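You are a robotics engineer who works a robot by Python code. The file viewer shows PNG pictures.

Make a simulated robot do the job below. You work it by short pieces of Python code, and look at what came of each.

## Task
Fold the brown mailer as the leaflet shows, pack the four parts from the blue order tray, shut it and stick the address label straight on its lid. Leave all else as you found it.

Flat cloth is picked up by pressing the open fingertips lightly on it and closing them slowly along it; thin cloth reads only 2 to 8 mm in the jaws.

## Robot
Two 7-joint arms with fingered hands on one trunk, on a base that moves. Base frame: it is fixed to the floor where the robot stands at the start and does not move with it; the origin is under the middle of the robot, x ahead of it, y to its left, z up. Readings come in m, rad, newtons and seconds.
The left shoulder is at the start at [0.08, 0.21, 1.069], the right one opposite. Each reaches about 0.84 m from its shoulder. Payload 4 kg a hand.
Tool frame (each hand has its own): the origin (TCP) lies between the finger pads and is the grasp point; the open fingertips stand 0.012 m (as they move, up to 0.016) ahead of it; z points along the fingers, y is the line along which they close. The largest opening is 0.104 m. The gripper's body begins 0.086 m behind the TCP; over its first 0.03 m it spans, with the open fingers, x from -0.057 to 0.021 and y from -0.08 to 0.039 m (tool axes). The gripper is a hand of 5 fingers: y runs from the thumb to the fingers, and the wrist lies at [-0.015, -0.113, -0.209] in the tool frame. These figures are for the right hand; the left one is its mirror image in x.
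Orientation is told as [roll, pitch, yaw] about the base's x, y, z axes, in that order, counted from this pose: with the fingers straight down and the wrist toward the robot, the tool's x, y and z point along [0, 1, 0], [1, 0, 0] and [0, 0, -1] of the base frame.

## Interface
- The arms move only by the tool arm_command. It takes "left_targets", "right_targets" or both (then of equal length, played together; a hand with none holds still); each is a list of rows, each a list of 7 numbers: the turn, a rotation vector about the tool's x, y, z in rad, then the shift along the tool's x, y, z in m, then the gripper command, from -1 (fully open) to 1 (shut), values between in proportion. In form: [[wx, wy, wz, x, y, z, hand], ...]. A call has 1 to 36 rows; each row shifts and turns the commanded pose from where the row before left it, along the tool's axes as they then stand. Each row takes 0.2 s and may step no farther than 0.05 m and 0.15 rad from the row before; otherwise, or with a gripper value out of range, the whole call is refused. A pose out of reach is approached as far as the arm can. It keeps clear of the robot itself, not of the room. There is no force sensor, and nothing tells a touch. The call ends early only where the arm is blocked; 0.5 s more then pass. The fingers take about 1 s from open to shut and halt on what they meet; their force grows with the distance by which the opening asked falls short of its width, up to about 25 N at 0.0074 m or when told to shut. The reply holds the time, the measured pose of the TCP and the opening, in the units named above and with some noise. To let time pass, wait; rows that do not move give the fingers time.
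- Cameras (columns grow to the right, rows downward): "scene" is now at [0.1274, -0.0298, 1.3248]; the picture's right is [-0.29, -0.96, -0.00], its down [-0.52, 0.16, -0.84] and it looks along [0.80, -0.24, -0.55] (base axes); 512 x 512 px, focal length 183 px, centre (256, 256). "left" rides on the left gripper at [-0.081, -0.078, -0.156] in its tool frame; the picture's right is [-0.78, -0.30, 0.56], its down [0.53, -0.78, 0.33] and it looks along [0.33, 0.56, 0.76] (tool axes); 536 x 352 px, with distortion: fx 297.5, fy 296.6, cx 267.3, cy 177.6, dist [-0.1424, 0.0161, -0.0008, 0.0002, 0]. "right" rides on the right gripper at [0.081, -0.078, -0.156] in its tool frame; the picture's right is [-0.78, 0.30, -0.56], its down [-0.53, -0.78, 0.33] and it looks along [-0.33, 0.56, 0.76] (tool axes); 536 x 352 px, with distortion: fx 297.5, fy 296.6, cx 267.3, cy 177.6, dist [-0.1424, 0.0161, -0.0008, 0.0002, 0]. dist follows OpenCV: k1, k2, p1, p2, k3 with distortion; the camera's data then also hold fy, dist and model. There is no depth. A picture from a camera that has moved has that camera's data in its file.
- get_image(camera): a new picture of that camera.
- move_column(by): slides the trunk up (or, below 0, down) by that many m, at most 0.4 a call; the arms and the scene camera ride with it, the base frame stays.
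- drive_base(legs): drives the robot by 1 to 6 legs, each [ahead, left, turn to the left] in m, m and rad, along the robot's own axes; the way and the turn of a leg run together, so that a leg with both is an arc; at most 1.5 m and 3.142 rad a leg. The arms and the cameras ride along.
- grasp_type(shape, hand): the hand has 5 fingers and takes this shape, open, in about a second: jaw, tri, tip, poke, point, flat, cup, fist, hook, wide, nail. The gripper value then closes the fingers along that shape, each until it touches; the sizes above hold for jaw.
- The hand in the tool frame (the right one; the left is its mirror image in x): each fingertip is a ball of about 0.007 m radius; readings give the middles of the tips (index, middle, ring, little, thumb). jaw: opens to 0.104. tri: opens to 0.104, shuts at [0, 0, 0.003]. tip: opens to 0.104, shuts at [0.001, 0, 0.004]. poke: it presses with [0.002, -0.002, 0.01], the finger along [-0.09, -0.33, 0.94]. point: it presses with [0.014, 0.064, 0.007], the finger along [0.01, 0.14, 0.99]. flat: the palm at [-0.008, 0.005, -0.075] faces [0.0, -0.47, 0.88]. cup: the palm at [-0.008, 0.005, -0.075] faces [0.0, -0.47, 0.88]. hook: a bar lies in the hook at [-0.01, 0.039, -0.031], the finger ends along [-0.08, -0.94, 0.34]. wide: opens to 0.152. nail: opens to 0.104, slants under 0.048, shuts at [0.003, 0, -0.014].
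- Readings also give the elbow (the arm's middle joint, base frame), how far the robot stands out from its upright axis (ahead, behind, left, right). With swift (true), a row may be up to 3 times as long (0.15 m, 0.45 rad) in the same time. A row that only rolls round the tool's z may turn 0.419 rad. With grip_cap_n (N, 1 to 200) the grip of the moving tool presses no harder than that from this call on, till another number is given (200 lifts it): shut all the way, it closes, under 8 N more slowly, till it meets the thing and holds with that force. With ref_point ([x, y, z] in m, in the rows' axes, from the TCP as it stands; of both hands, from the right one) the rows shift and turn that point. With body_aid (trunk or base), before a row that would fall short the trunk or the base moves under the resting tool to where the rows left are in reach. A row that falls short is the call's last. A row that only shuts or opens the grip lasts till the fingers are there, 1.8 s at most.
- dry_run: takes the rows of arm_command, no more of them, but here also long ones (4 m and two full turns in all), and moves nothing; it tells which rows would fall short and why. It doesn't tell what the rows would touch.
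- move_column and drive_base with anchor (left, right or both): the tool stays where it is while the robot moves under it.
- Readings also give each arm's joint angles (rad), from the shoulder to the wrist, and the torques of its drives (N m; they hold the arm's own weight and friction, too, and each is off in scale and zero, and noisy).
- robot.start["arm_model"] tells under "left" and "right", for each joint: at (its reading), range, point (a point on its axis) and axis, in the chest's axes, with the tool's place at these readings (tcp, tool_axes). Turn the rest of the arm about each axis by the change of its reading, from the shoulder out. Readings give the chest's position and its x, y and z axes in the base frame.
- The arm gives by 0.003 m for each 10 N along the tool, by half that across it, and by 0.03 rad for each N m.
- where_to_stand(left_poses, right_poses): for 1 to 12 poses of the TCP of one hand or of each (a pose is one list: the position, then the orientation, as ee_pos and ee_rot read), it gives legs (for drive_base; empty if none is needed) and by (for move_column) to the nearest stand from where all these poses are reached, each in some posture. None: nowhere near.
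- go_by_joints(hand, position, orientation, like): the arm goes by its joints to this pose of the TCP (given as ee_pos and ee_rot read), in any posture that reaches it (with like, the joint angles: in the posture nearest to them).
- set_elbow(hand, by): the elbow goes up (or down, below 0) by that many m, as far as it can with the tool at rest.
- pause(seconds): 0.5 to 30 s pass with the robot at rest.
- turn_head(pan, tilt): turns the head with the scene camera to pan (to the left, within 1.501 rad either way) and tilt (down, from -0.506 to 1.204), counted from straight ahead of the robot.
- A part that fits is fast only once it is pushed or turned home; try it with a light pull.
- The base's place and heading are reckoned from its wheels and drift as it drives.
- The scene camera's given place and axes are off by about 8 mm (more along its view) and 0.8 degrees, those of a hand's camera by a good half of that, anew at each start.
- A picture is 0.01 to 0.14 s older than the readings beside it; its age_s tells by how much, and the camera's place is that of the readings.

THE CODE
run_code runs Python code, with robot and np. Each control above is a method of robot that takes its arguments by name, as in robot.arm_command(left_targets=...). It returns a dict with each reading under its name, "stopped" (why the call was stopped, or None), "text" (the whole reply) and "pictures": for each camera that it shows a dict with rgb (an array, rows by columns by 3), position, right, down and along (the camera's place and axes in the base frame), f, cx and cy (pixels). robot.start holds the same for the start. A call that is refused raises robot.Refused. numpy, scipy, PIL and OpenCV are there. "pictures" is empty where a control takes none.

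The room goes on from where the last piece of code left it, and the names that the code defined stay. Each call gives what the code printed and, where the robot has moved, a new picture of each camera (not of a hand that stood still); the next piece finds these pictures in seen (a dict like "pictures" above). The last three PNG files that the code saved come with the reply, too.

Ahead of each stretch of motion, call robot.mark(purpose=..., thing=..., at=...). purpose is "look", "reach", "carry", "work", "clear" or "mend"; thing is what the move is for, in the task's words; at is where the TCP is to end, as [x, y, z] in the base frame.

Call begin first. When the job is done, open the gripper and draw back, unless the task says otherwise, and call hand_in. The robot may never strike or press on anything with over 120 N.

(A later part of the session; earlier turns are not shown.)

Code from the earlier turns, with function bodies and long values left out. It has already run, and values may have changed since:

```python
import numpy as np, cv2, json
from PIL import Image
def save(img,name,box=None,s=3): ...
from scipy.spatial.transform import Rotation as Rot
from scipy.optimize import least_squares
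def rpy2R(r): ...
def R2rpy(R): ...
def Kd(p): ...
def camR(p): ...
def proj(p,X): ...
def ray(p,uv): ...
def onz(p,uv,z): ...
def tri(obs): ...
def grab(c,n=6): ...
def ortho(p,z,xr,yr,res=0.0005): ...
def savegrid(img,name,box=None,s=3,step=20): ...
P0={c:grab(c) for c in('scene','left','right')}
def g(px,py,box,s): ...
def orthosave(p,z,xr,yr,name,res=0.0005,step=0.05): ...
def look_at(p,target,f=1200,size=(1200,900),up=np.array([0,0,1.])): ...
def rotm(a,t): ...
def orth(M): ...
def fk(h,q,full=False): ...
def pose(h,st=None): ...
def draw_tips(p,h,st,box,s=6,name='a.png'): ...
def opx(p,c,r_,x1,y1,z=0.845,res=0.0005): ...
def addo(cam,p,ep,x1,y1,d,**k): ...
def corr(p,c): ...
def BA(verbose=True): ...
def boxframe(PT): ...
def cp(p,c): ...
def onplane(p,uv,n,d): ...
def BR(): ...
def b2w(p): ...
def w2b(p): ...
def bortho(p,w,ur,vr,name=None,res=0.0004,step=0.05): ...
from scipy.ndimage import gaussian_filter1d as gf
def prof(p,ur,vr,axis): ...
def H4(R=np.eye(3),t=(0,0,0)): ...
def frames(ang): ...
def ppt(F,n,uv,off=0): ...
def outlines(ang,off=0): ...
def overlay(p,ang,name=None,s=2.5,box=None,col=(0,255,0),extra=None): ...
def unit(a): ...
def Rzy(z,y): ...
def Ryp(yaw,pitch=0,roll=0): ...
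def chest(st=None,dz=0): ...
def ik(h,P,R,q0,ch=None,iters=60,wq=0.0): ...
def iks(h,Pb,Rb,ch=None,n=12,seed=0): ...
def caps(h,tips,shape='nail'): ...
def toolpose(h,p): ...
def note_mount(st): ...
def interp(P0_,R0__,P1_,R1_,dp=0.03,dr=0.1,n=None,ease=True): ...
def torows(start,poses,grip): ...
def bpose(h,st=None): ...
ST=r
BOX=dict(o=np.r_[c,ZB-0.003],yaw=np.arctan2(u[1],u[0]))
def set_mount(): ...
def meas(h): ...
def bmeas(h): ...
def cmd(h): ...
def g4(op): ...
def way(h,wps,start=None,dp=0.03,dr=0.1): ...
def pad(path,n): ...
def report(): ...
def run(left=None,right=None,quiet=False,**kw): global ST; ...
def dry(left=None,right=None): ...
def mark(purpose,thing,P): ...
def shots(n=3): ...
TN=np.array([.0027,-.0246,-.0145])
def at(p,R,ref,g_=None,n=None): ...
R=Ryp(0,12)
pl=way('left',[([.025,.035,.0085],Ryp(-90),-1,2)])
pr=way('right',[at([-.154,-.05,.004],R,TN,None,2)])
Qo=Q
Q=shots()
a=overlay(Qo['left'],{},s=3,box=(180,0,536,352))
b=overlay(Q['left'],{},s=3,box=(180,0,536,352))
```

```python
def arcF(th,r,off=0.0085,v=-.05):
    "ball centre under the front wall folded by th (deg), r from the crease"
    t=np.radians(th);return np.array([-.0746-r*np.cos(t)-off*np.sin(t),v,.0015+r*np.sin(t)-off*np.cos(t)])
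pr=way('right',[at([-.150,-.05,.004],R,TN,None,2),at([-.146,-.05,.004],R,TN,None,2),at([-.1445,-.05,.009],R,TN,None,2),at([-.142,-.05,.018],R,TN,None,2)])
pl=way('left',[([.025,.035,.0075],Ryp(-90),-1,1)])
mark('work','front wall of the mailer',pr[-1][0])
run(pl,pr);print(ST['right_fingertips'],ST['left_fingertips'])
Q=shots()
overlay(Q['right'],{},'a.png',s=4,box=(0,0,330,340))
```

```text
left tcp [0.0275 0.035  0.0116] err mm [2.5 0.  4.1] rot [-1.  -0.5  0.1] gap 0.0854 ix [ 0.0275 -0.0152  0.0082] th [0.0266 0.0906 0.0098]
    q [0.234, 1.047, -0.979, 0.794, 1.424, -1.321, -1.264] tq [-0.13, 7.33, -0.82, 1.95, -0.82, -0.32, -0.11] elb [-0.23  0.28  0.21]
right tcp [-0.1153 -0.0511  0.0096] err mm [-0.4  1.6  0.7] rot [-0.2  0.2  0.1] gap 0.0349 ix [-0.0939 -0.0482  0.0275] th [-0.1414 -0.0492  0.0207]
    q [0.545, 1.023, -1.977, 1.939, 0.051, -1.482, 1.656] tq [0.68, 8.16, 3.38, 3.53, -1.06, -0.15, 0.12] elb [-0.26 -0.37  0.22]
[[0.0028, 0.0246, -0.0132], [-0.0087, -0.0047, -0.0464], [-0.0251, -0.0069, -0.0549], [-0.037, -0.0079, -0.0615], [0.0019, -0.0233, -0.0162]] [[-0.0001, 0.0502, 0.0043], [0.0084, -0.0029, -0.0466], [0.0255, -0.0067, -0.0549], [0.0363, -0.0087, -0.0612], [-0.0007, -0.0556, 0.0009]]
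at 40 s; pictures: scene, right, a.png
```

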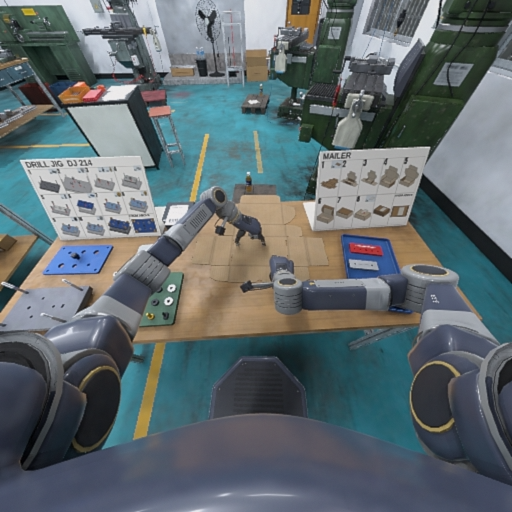

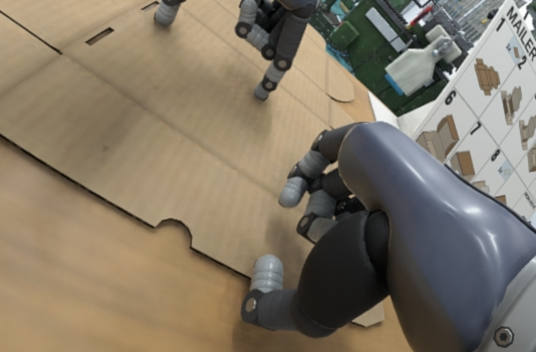

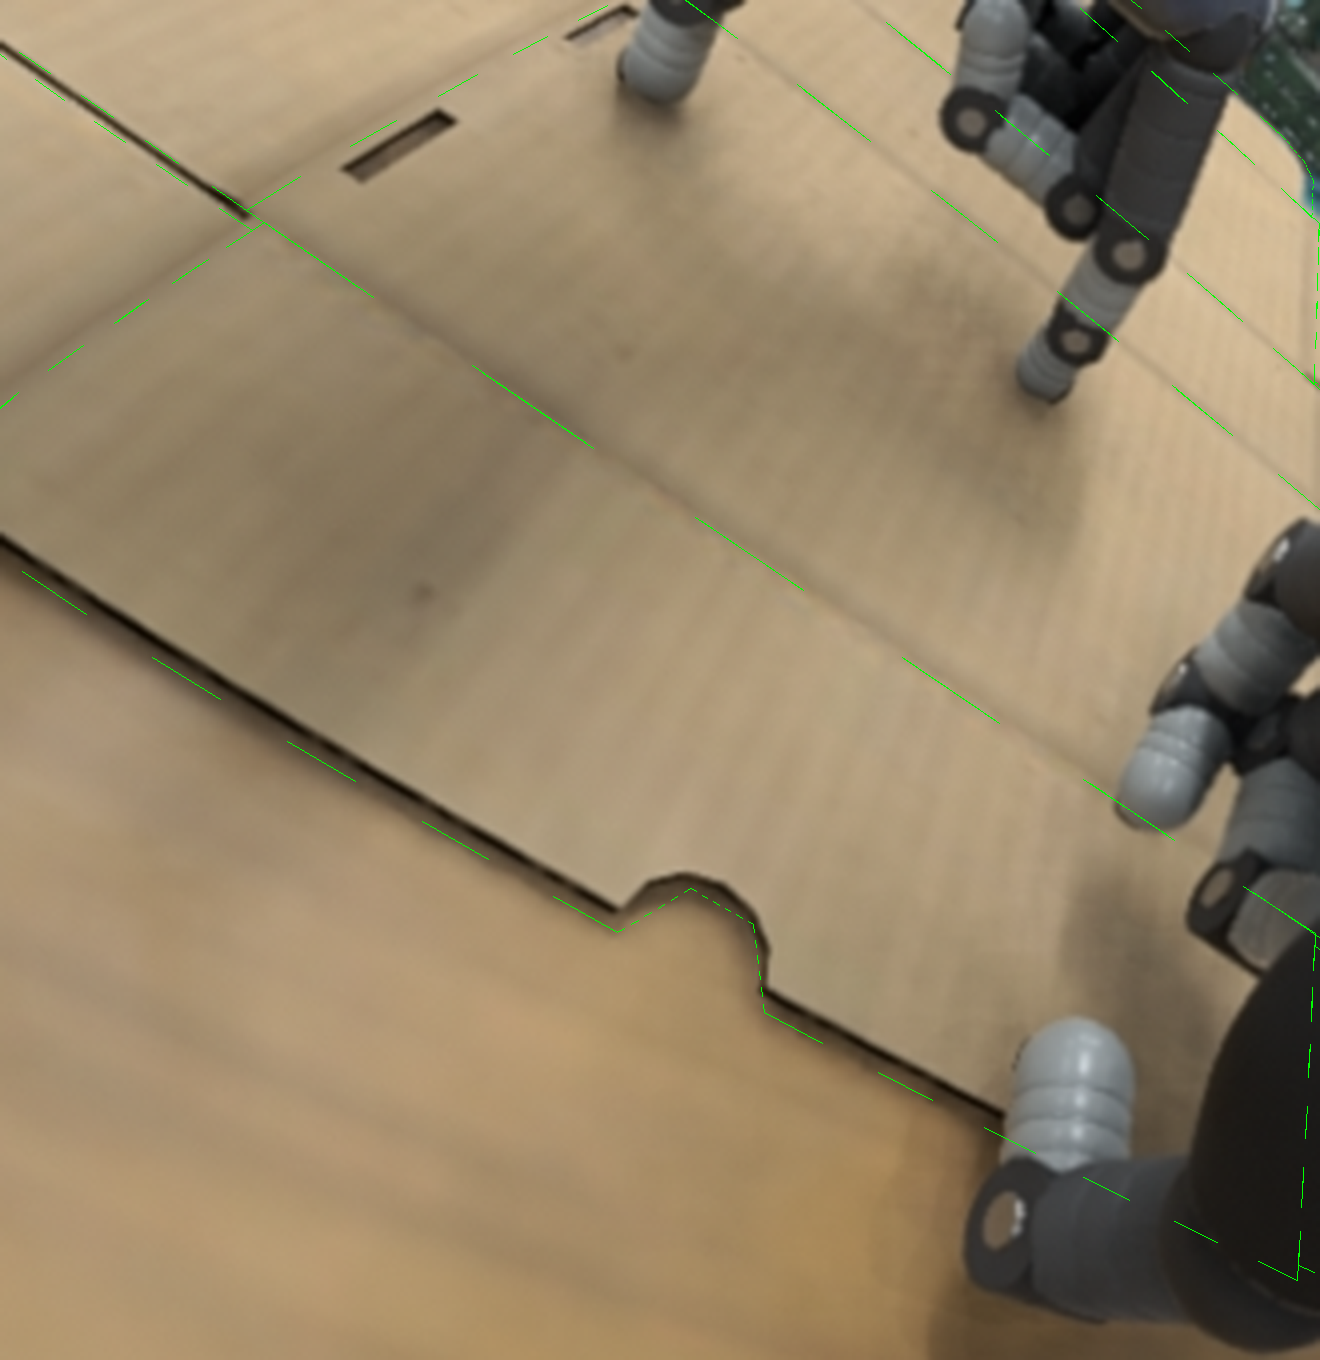

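```python
wp=[at([-.157,-.05,.015],R,TN,None,1),at([-.156,-.05,.0052],R,TN,None,2),at([-.1485,-.05,.0048],R,TN,None,2)]
for th,pt in((8,15),(13,19),(18,23),(23,27)): wp.append(at(arcF(th,.0735,.0005),Ryp(0,pt),TN,None,1))
pr=way('right',wp)
pl=way('left',[([.025,.035,.0085],Ryp(-90),-1,1)])
mark('work','front wall of the mailer',pr[-1][0])
run(pl,pr);print(ST['right_fingertips'],ST['left_fingertips'])
Q=shots()
overlay(Q['right'],{'F':20},'a.png',s=4,box=(0,0,330,340))
```

```text
left tcp [0.0283 0.0341 0.0119] err mm [ 3.3 -0.9  3.4] rot [-0.9 -0.4  0.2] gap 0.0845 ix [ 0.0277 -0.015   0.0081] th [0.026  0.0908 0.0099]
    q [0.234, 1.047, -0.979, 0.794, 1.422, -1.319, -1.262] tq [0.4, 7.95, -0.35, 1.82, -0.58, -0.45, -0.1] elb [-0.23  0.28  0.21]
right tcp [-0.1134 -0.0522  0.0288] err mm [0.6 0.5 0.8] rot [-0.1  0.2  0.1] gap 0.0346 ix [-0.0974 -0.0493  0.0516] th [-0.1428 -0.05    0.0308]
    q [0.525, 0.993, -2.138, 1.965, -0.291, -1.595, 1.813] tq [-0.27, 8.03, 3.43, 3.5, -1.08, -0.26, 0.02] elb [-0.26 -0.36  0.22]
[[0.0028, 0.0246, -0.0132], [-0.0087, -0.0047, -0.0464], [-0.0251, -0.0069, -0.0549], [-0.037, -0.0079, -0.0615], [0.0022, -0.0253, -0.0151]] [[-0.0008, 0.049, 0.0045], [0.0084, -0.0029, -0.0466], [0.0255, -0.0067, -0.0549], [0.0363, -0.0087, -0.0612], [-0.002, -0.0568, 0.0012]]
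at 46 s; pictures: scene, right, a.png
```

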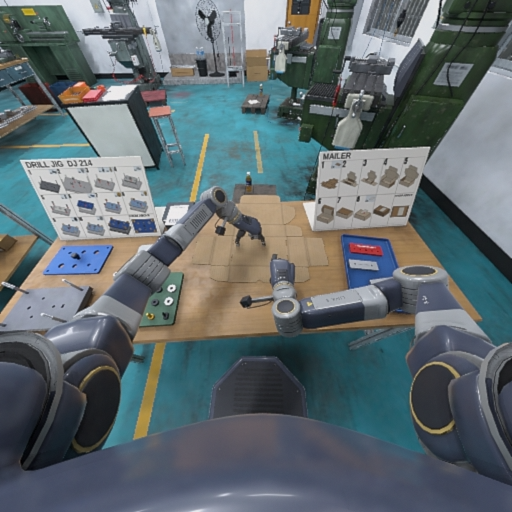

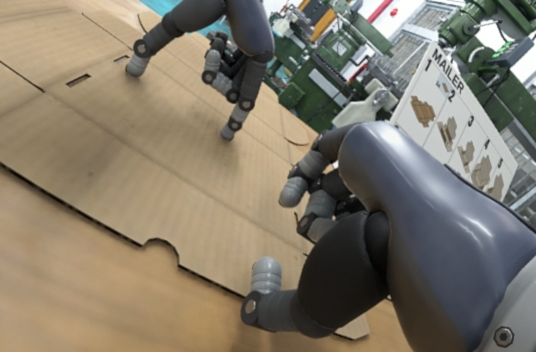

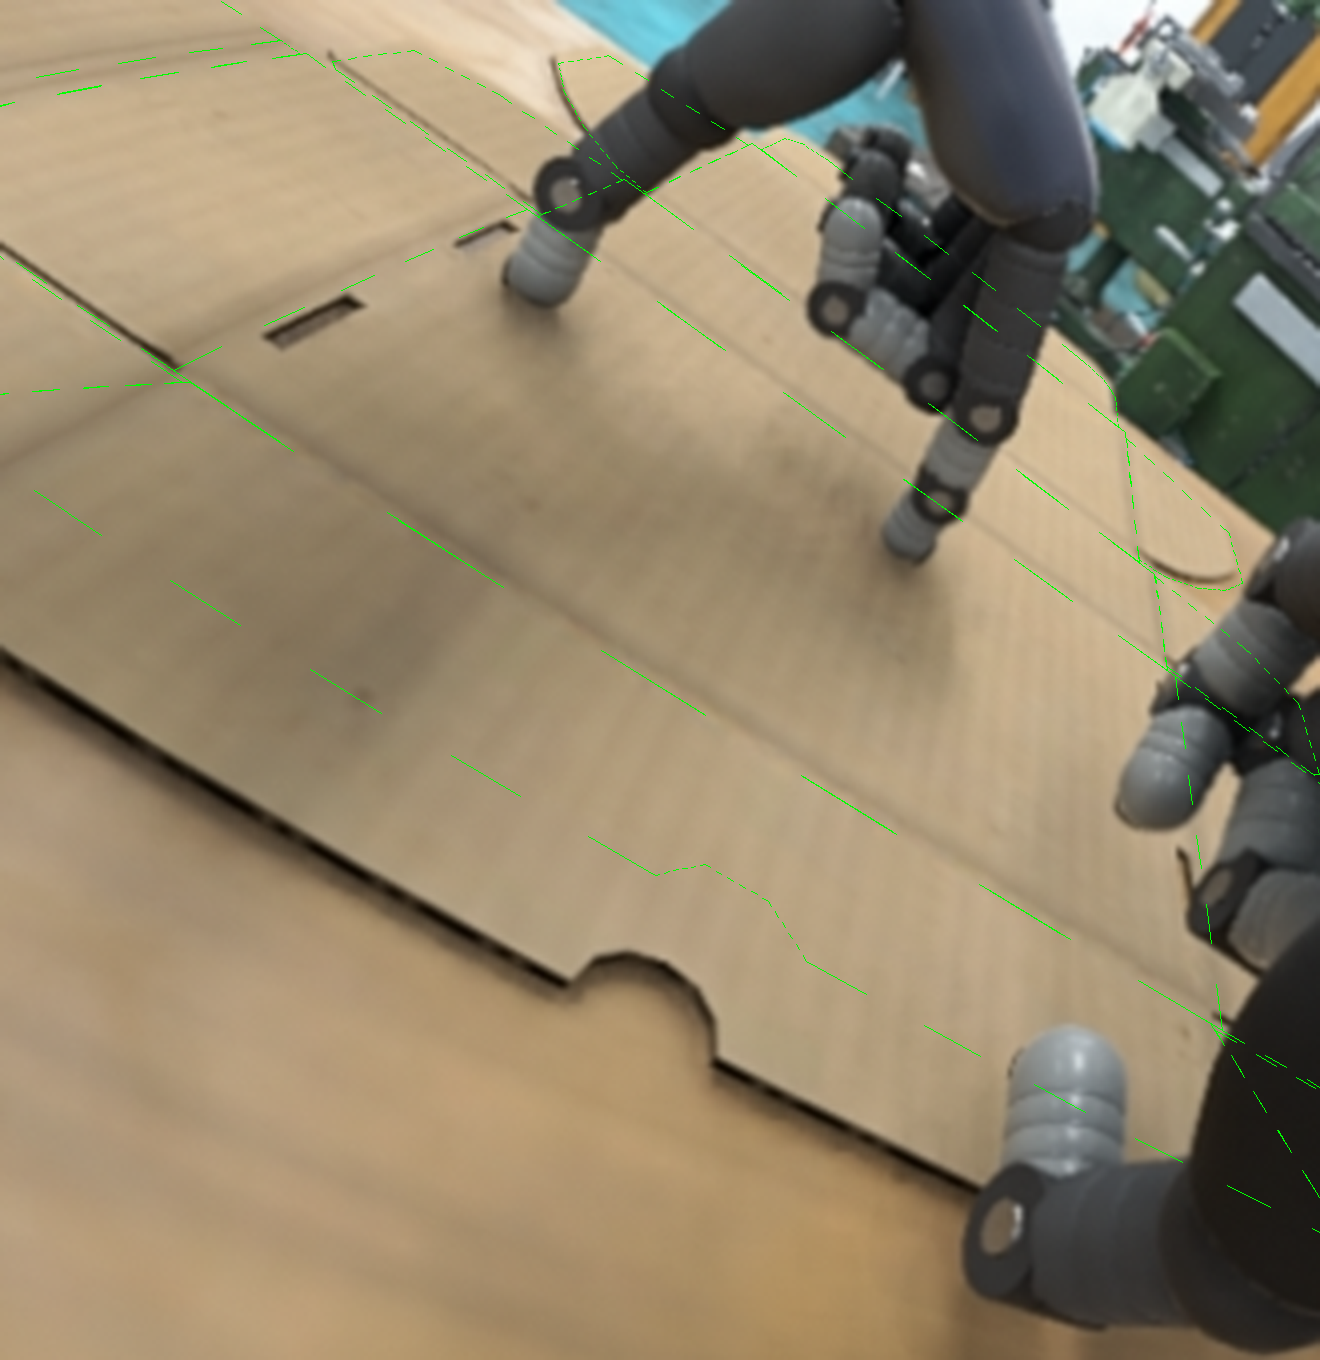

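```python
ANG={}
def fit(obs,free=(),pose_=True,tilt=False,apply=True):
    "obs: (picture, pixel, panel, (u,v), off)"
    o0=BOX['o'].copy();y0=BOX['yaw']
    def unpack(x):
        a=dict(ANG);a.update({n:x[6+i] for i,n in enumerate(free)})
        return a,o0+np.r_[x[0],x[1],x[5]],rotm([0,0,1],y0+x[2])@Rot.from_rotvec([x[3],x[4],0]).as_matrix()
    def f(x):
        a,o,R_=unpack(x);F=frames(a);res=[]
        for p,px,n,uv,off in obs:
            if len(uv)==2 and np.isscalar(uv[0]): res+=list(proj(p,R_@ppt(F,n,uv,off)+o)[0]-px)
            else:
                A_,B_=[R_@ppt(F,n,q,off)+o-p['position'] for q in uv];nn=unit(np.cross(A_,B_));res+=[ray(p,px)@nn*p['f']]
        res+=list(x[:3]/(np.array([.03,.03,.2]) if pose_ else 1e-5))+list(x[3:6]/(np.array([.2,.2,.02]) if tilt else 1e-5))+[(x[6+i]-ANG.get(n,0))/100 for i,n in enumerate(free)]
        return np.array(res)
    s=least_squares(f,np.r_[np.zeros(6),[ANG.get(n,0) for n in free]],x_scale=np.r_[[.001,.001,.01,.01,.01,.001],np.ones(len(free))])
    a,o,R_=unpack(s.x)
    print('shift mm (box)',np.round(BR().T@(o-o0)*1e3,1),'dyaw',round(np.degrees(s.x[2]),2),'tilt',np.round(np.degrees(s.x[3:5]),1),{n:round(a[n],1) for n in free},'res',np.round(s.fun[:-6-len(free)],1))
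    if apply: BOX['o']=np.r_[o[:2],o0[2]];BOX['yaw']=y0+s.x[2];ANG.update(a)
def ob(p,box,s,items): return [(p,np.array(g(*it[0],box,s)),it[1],it[2],it[3] if len(it)>3 else .0013) for it in items]
sLn,sLf,sRn,sRf=(-.0396,.109),(.0396,.109),(-.0396,-.109),(.0396,-.109)
fit(ob(Q['right'],(0,0),4,[((314,320),'base',sLn,0),((486,235),'base',sLf,0),((178,366),'base',(-.076,.1132)),((568,981),'F',(-.146,.011)),((718,1058),'F',(-.146,-.011)),((1140,550),'lid',(.1475,-.1044))]),['F'])
overlay(Q['left'],ANG,'a.png',s=2.5)
overlay(Q['right'],ANG,'b.png',s=2.5)
```

```text
shift mm (box) [2.4 2.1 0. ] dyaw 0.47 tilt [ 0. -0.] {'F': np.float64(1.0)} res [-0.2  1.7  0.1  1.7  0.4  0.2  0.1 -0.2 -0.9 -0.5 -1.5 -0.3]
at 46 s; pictures: a.png, b.png
```

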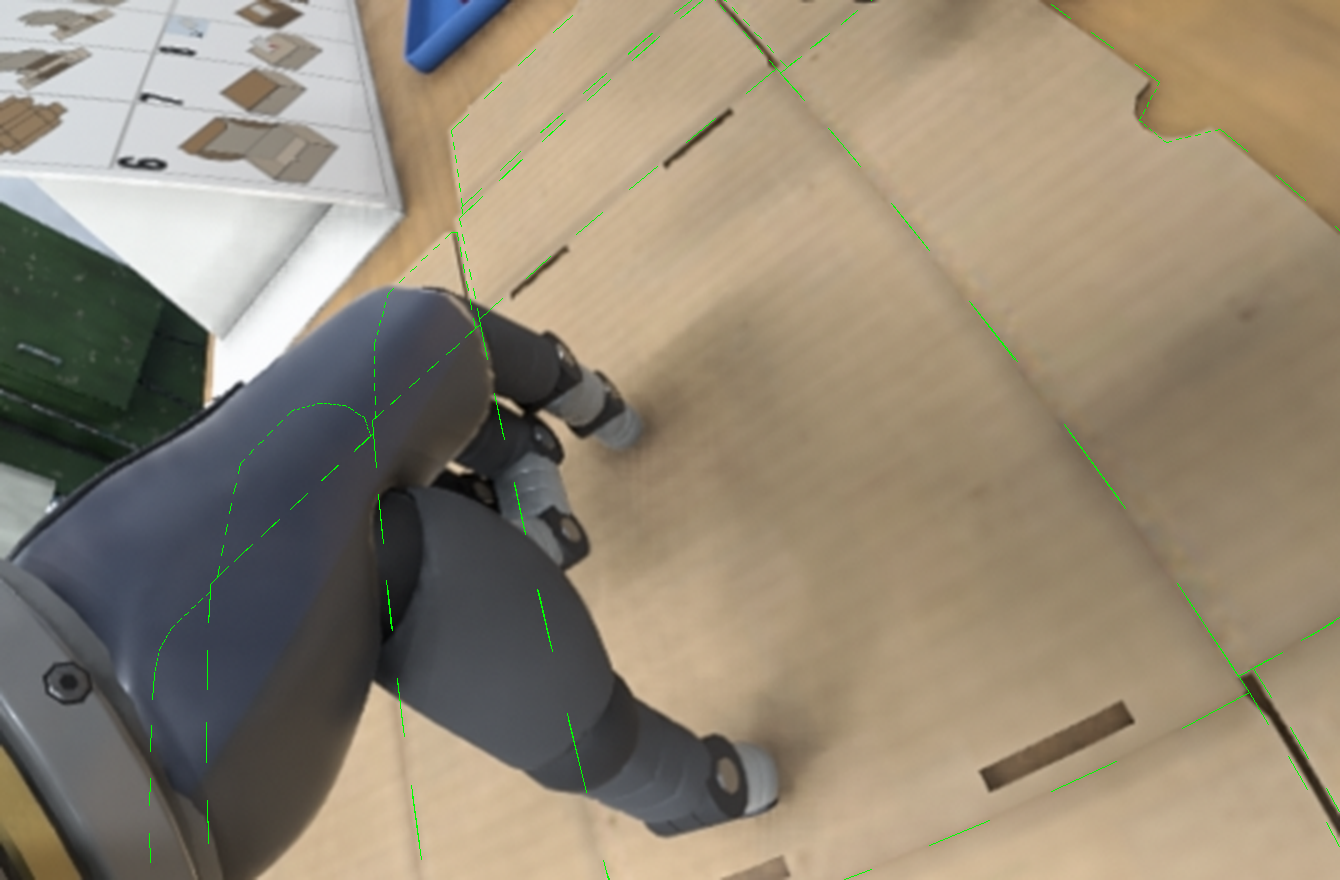

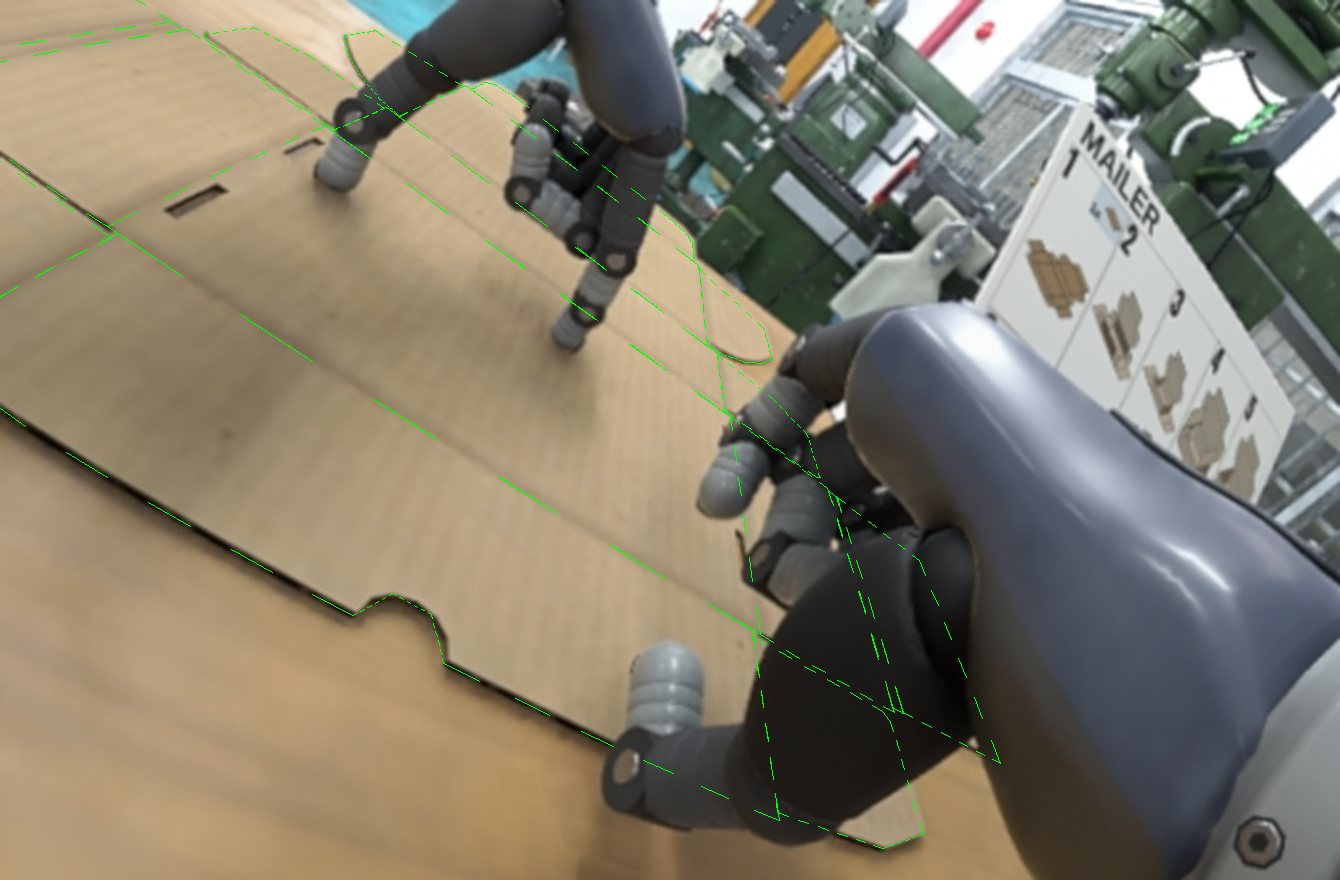

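```python
R=Ryp(0,17);vv=-.035
wp=[at([-.158,vv,.014],R,TN,None,2),at([-.156,vv,.0045],R,TN,None,2),at([-.144,vv,.0045],R,TN,None,4)]
pr=way('right',wp)
pl=[(*cmd('left'),-1)]
mark('mend','front wall of the mailer',pr[-1][0])
run(pl,pr);print(ST['right_fingertips'],ST['left_fingertips'])
Q=shots()
overlay(Q['right'],ANG,'a.png',s=5,box=(100,130,340,352))
overlay(Q['left'],ANG,'b.png',s=5,box=(336,0,536,120))
```

```text
left tcp [0.0244 0.0312 0.0126] err mm [ 1.5 -1.6  4.1] rot [-0.9 -0.5  0.2] gap 0.0874 ix [ 0.0241 -0.0178  0.0104] th [0.0242 0.091  0.0103]
    q [0.234, 1.045, -0.979, 0.791, 1.424, -1.319, -1.265] tq [0.02, 7.72, -0.23, 2.63, -0.43, -0.36, -0.06] elb [-0.23  0.28  0.21]
right tcp [-0.1199 -0.0347 -0.001 ] err mm [-3.7  3.   1.2] rot [-0.   0.6  0.2] gap 0.0359 ix [-0.1    -0.0318  0.0186] th [-0.1486 -0.0334  0.0064]
    q [0.485, 0.969, -2.019, 1.89, -0.084, -1.503, 1.721] tq [1.1, 8.93, 3.87, 1.27, -1.56, -0.15, 0.07] elb [-0.26 -0.35  0.21]
[[0.0028, 0.0246, -0.0132], [-0.0087, -0.0047, -0.0464], [-0.0251, -0.0069, -0.0549], [-0.037, -0.0079, -0.0615], [0.0014, -0.0255, -0.0152]] [[-0.0001, 0.0489, 0.003], [0.0084, -0.0029, -0.0466], [0.0255, -0.0067, -0.0549], [0.0363, -0.0087, -0.0612], [-0.0005, -0.0599, 0.0013]]
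at 51 s; pictures: scene, right, left, a.png, b.png
```

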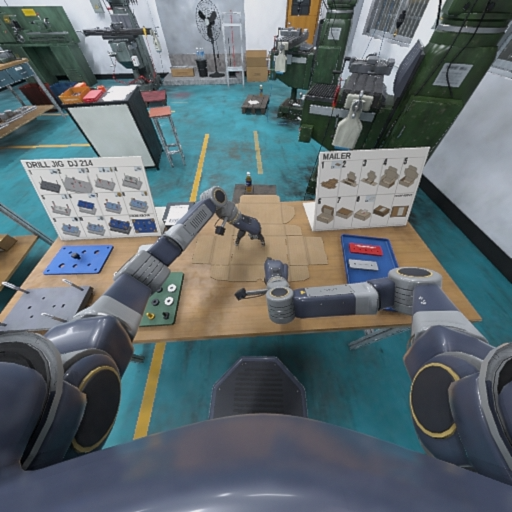

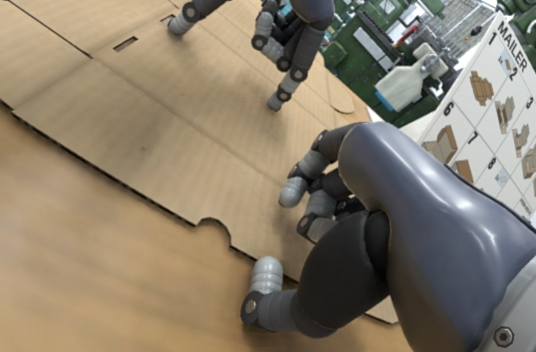

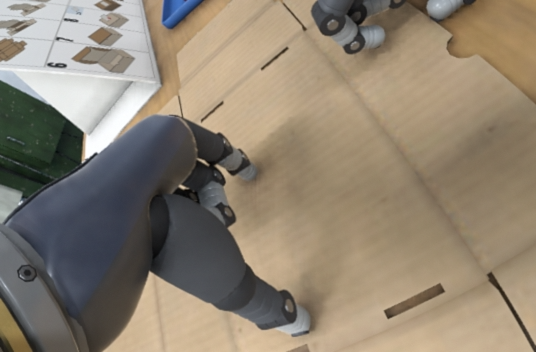

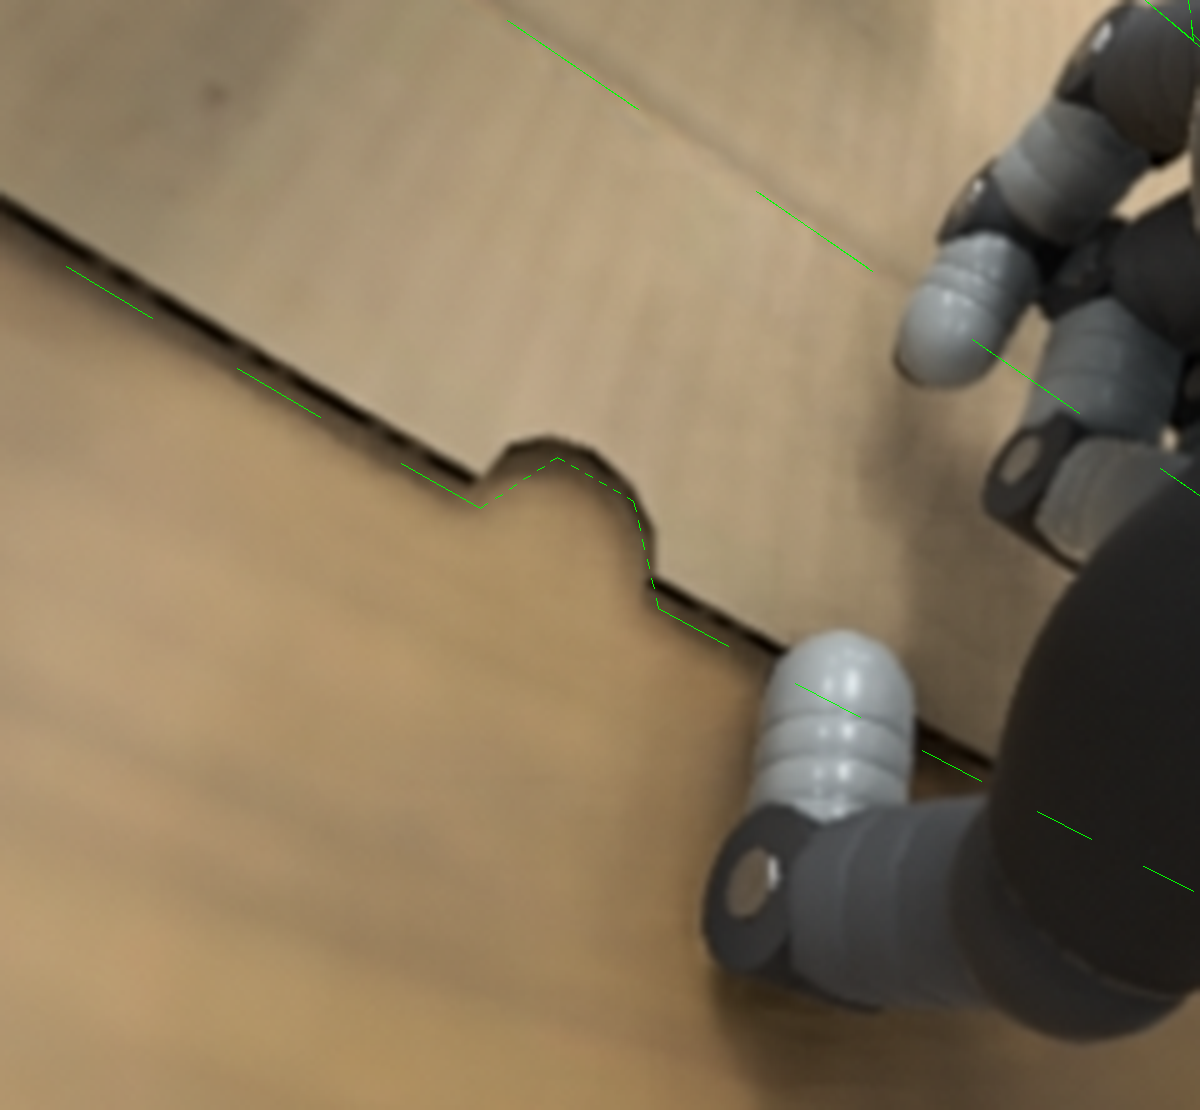

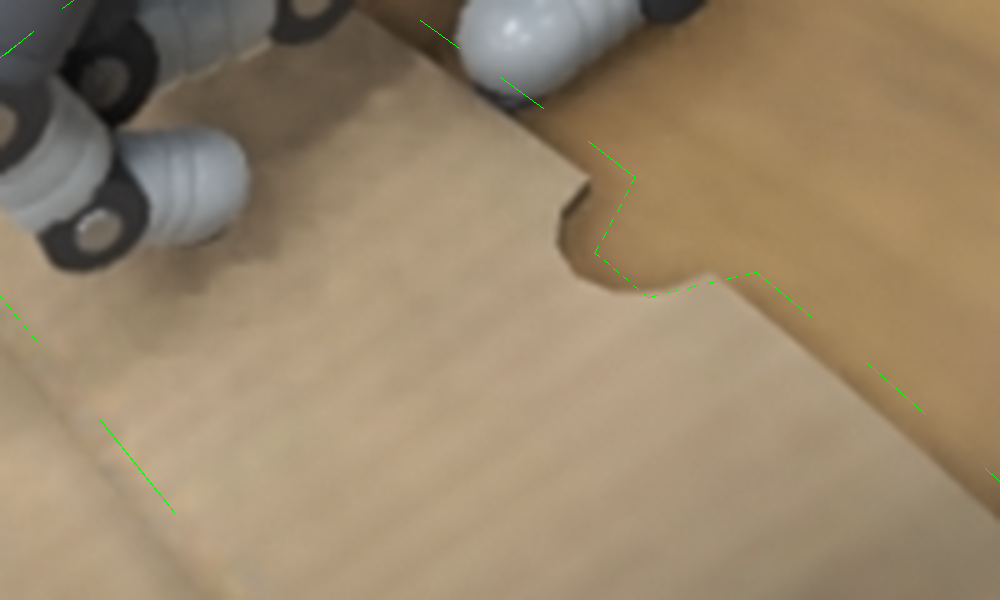

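```python
wp=[at([-.1415,vv,.015],Ryp(0,22),TN,None,3)]
pr=way('right',wp)
mark('work','front wall of the mailer',pr[-1][0])
run(pl,pr);print(ST['right_fingertips'],ST['left_fingertips'])
Q=shots()
overlay(Q['right'],ANG,'a.png',s=4,box=(0,0,330,340))
overlay(Q['left'],ANG,'b.png',s=2.5)
```

```text
left tcp [0.0233 0.0319 0.0126] err mm [ 0.4 -0.8  4.1] rot [-1.  -0.4  0. ] gap 0.0887 ix [ 0.0217 -0.0177  0.0099] th [0.0229 0.091  0.0105]
    q [0.236, 1.047, -0.981, 0.798, 1.422, -1.325, -1.262] tq [-0.43, 8.23, -0.07, 2.14, -0.21, -0.02, -0.13] elb [-0.23  0.28  0.21]
right tcp [-0.1143 -0.0365  0.0131] err mm [-1.   1.2  2.3] rot [-0.1  0.1 -0.2] gap 0.034 ix [-0.0964 -0.0337  0.0345] th [-0.1425 -0.0343  0.018 ]
    q [0.469, 0.974, -2.061, 1.906, -0.187, -1.555, 1.775] tq [-0.14, 7.35, 3.29, 3.14, -1.13, -0.25, 0.08] elb [-0.26 -0.35  0.21]
[[0.0028, 0.0246, -0.0132], [-0.0087, -0.0047, -0.0464], [-0.0251, -0.0069, -0.0549], [-0.037, -0.0079, -0.0615], [0.0021, -0.0244, -0.0151]] [[-0.0012, 0.0496, 0.0035], [0.0084, -0.0029, -0.0466], [0.0255, -0.0067, -0.0549], [0.0363, -0.0087, -0.0612], [-0.0008, -0.0591, 0.0011]]
at 56 s; pictures: scene, right, a.png, b.png
```

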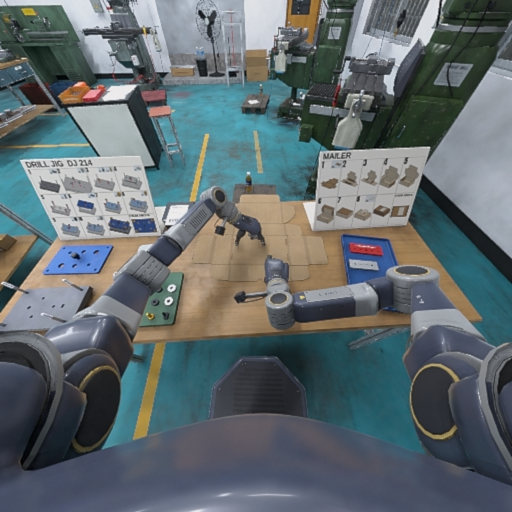

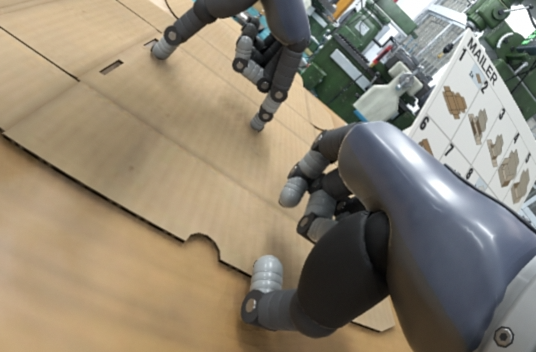

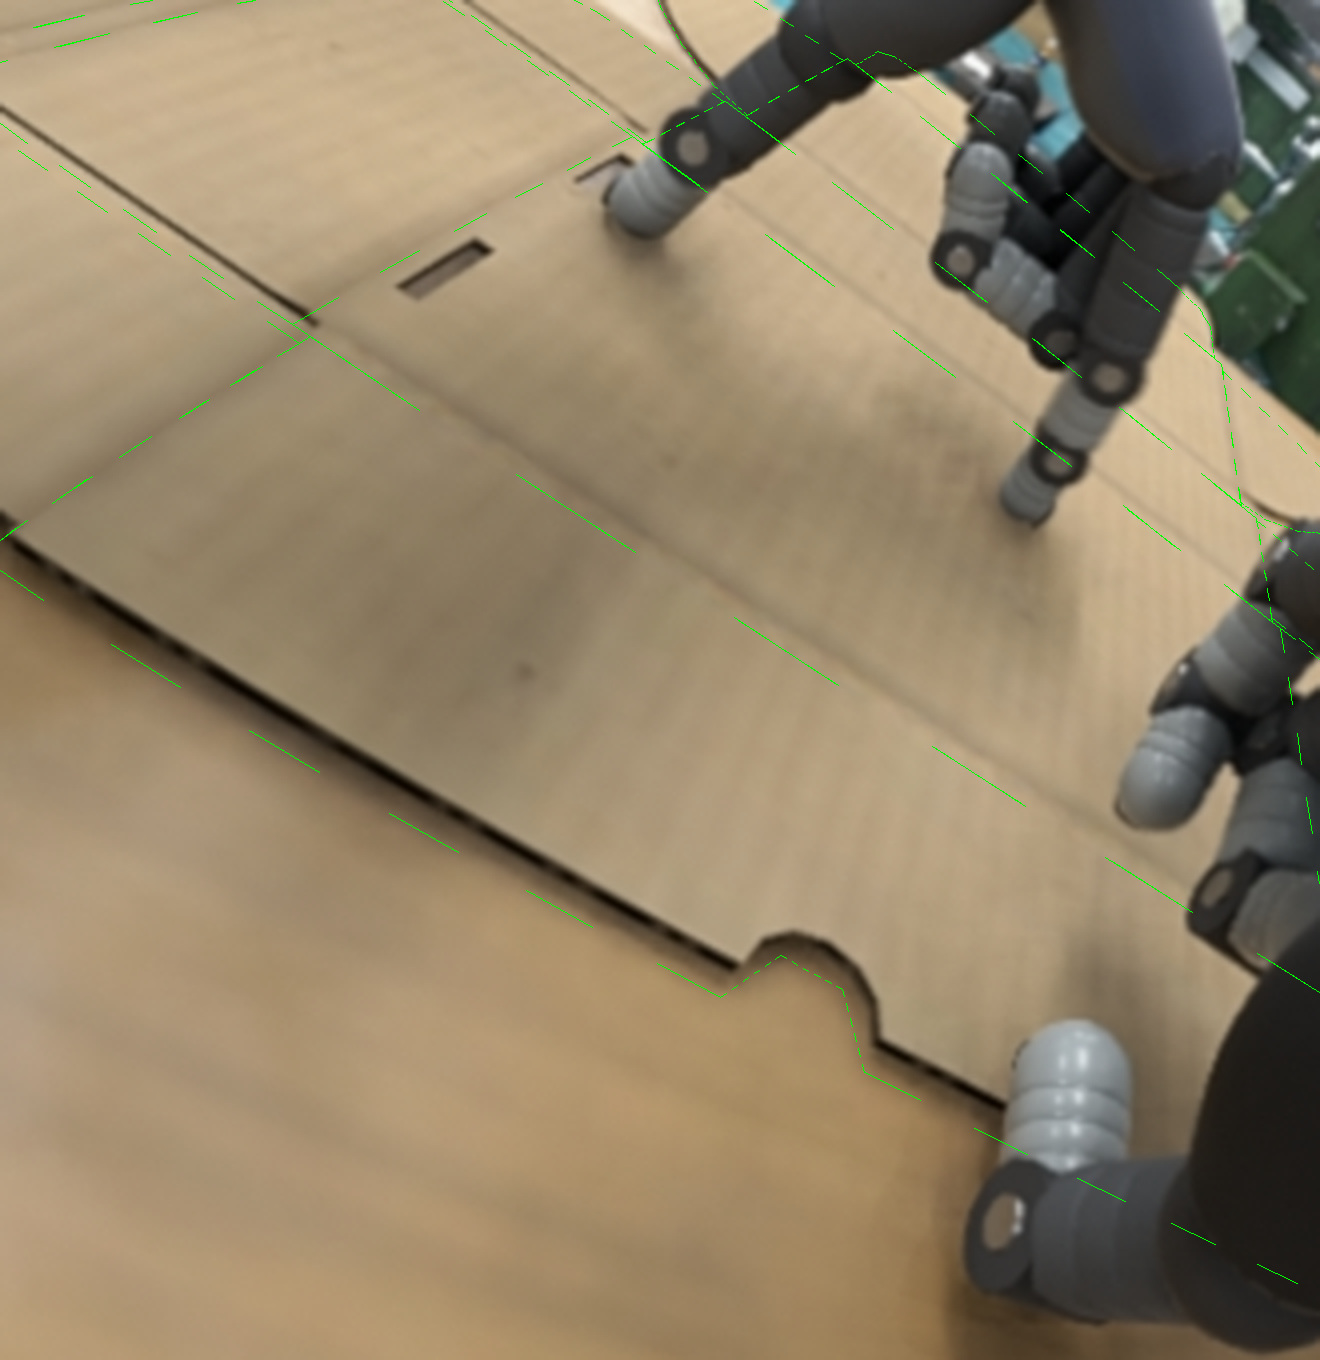

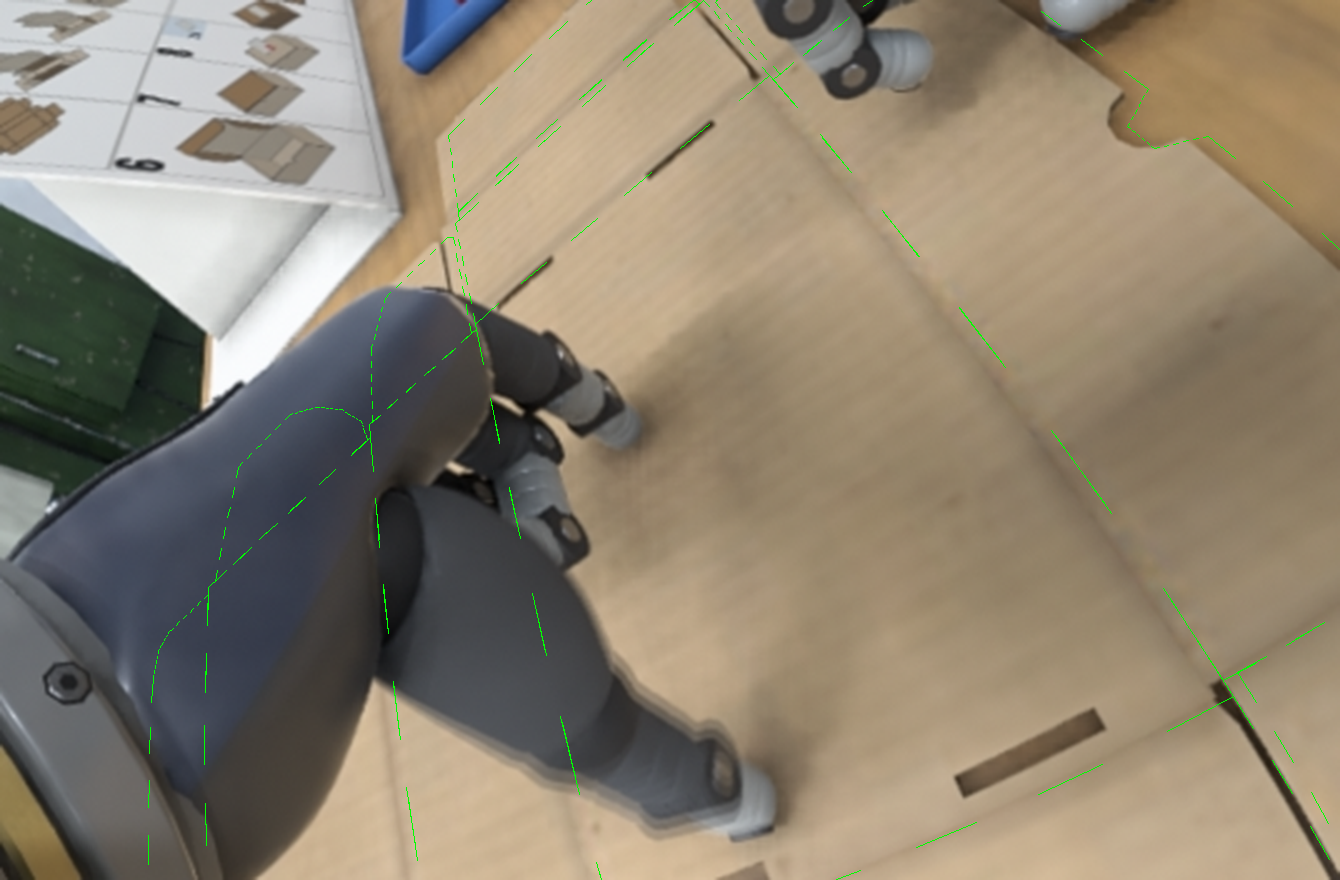

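```python
fit(ob(Q['right'],(0,0),4,[((446,269),'base',sLn,0),((319,323),'base',(-.076,.1132)),((737,963),'F',(-.146,.011)),((880,1039),'F',(-.146,-.011))])+ob(Q['left'],(0,0),2.5,[((1030,753),'base',sLn,0),((682,150),'base',sRn,0),((1121,92),'F',(-.146,-.011)),((1190,140),'F',(-.146,.011)),((437,140),'IR',(.0685,-.263))]),['F'])
print(BOX)
orthosave(Q['scene'],0.85,(0.45,1.3),(-1.0,0.35),'a.png',res=0.001,step=0.1)
def ep0(p):
    R_=rotm([0,0,1],-0.00474);q=dict(p);q['position']=R_@(p['position']-np.array([-.00026,-.00405,0]))
    for k in('right','down','along'): q[k]=R_@p[k]
    return q
a=ortho(ep0(cp(P0['left'],'left')),0.85,(0.5,0.9),(-0.65,0.3),0.001);b=ortho(ep0(cp(P0['right'],'right')),0.85,(0.5,0.9),(-0.65,0.3),0.001)
for im,ys in((a,(0.25,0.15,0.05,-0.03)),(b,(-0.05,-0.15,-0.3,-0.45))):
    for y in ys:
        c_=int((0.3-y)/.001);col=im[:,c_-8:c_+8].astype(float).mean((1,2));d=np.diff(gf(col,1))[290:350];print(y,round(0.9-(np.argmin(d)+290.5)*.001,4))
Image.fromarray(np.vstack([a,b])).save('b.png')
```

```text
shift mm (box) [ 4.8 -0.4  0. ] dyaw 0.29 tilt [-0.  0.] {'F': np.float64(1.2)} res [ 0.4  1.6  0.4  0.   1.9  1.   1.1  0.6 -0.9  2.1  1.6  2.4  3.1  0.6
 -0.6  0.1  0.9  0.8]
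{'o': array([ 0.89216992, -0.26327857,  0.84990399]), 'yaw': np.float64(-0.10927703491573208)}
0.25 0.5935
0.15 0.5895
0.05 0.5855
-0.03 0.5825
-0.05 0.5815
-0.15 0.5775
-0.3 0.5725
-0.45 0.5665
at 56 s; pictures: a.png, b.png
```

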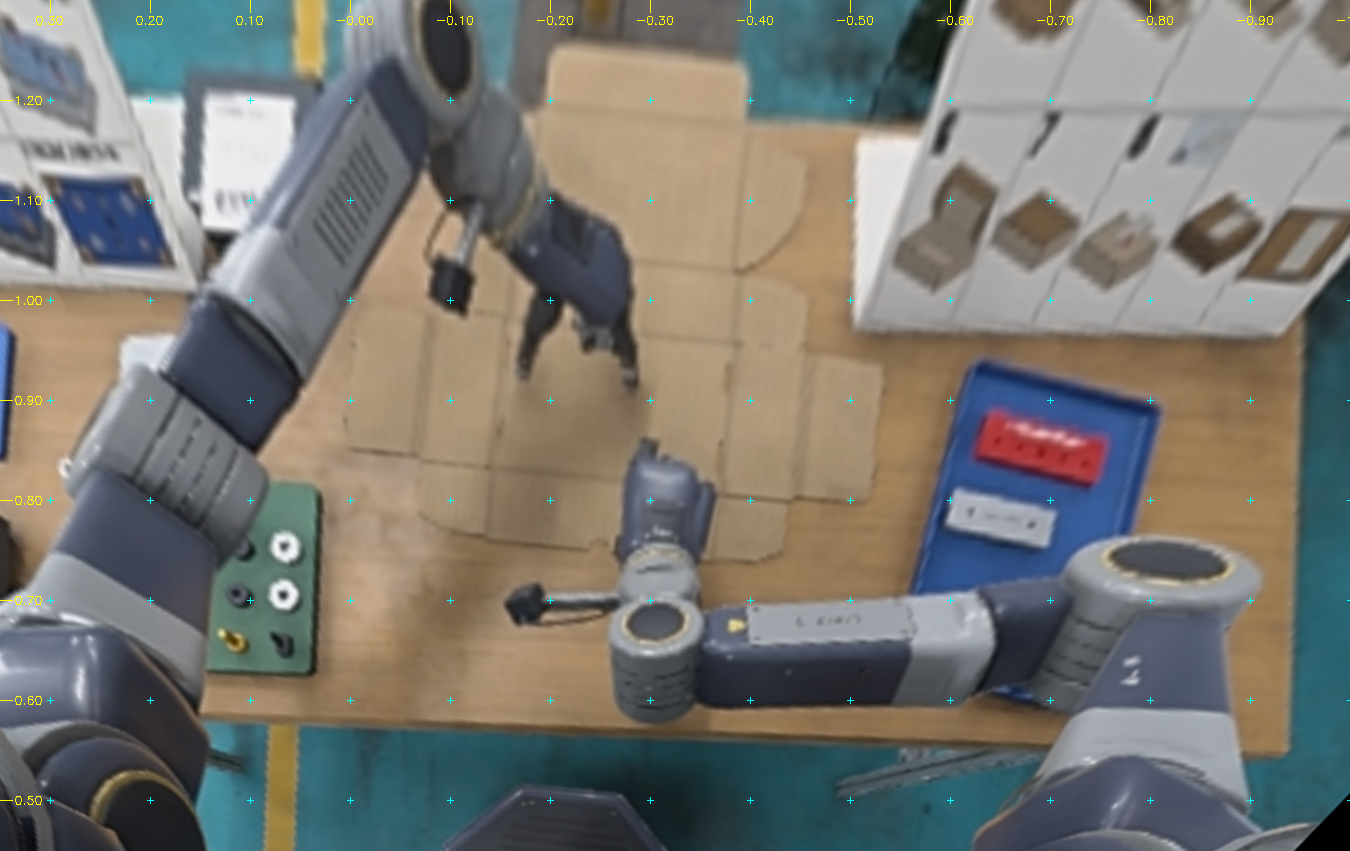

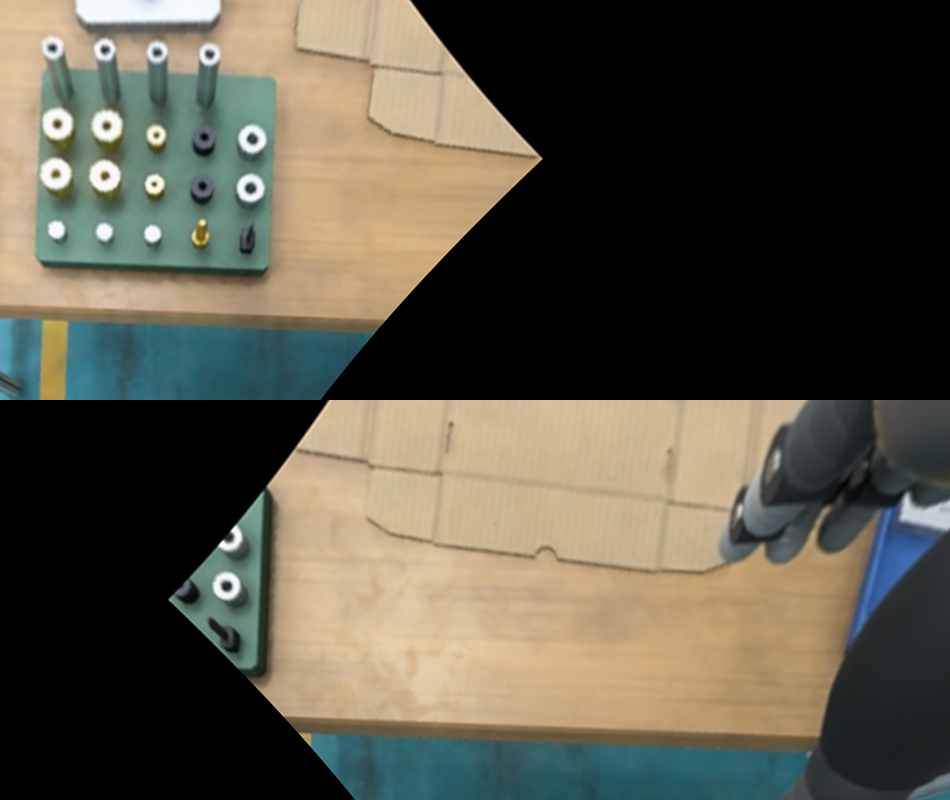

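```python
Pc,Rc=cmd('left');Pr_,Rr_=cmd('right')
pl=way('left',[(Pc+[-.062,0,0],Rc,-1,5)])
pr=way('right',[(Pr_+[-.062-.02,0,.012],Rr_,None,5)])
mark('carry','brown mailer',pl[-1][0])
run(pl,pr);print(ST['left_fingertips'])
Q=shots()
o_old=BOX['o'].copy();BOX['o']=b2w([-.062,0,0])
overlay(Q['right'],ANG,'a.png',s=2.5)
overlay(Q['left'],ANG,'b.png',s=2.5)
```

```text
left tcp [-0.0435  0.0343  0.0114] err mm [0.2 1.2 2.9] rot [-0.7 -0.5  0.3] gap 0.0882 ix [-0.0446 -0.0154  0.0069] th [-0.0437  0.0897  0.009 ]
    q [0.415, 0.902, -1.072, 1.176, 1.332, -1.335, -1.077] tq [-0.84, 7.08, -0.08, 2.11, 0.03, -0.71, -0.06] elb [-0.28  0.32  0.17]
right tcp [-0.2005 -0.0368  0.0256] err mm [-0.2 -0.1  2.8] rot [-0.1  0.1 -0.3] gap 0.0344 ix [-0.1826 -0.0341  0.047 ] th [-0.2297 -0.0341  0.0303]
    q [0.442, 0.874, -2.194, 2.087, -0.311, -1.827, 1.819] tq [-0.14, 6.15, 2.76, 3.73, -1.0, -0.16, 0.04] elb [-0.28 -0.33  0.18]
[[-0.0008, 0.0496, 0.0051], [0.0084, -0.0029, -0.0466], [0.0255, -0.0067, -0.0549], [0.0363, -0.0087, -0.0612], [-0.0006, -0.0555, 0.0017]]
at 61 s; pictures: scene, right, left, a.png, b.png
```

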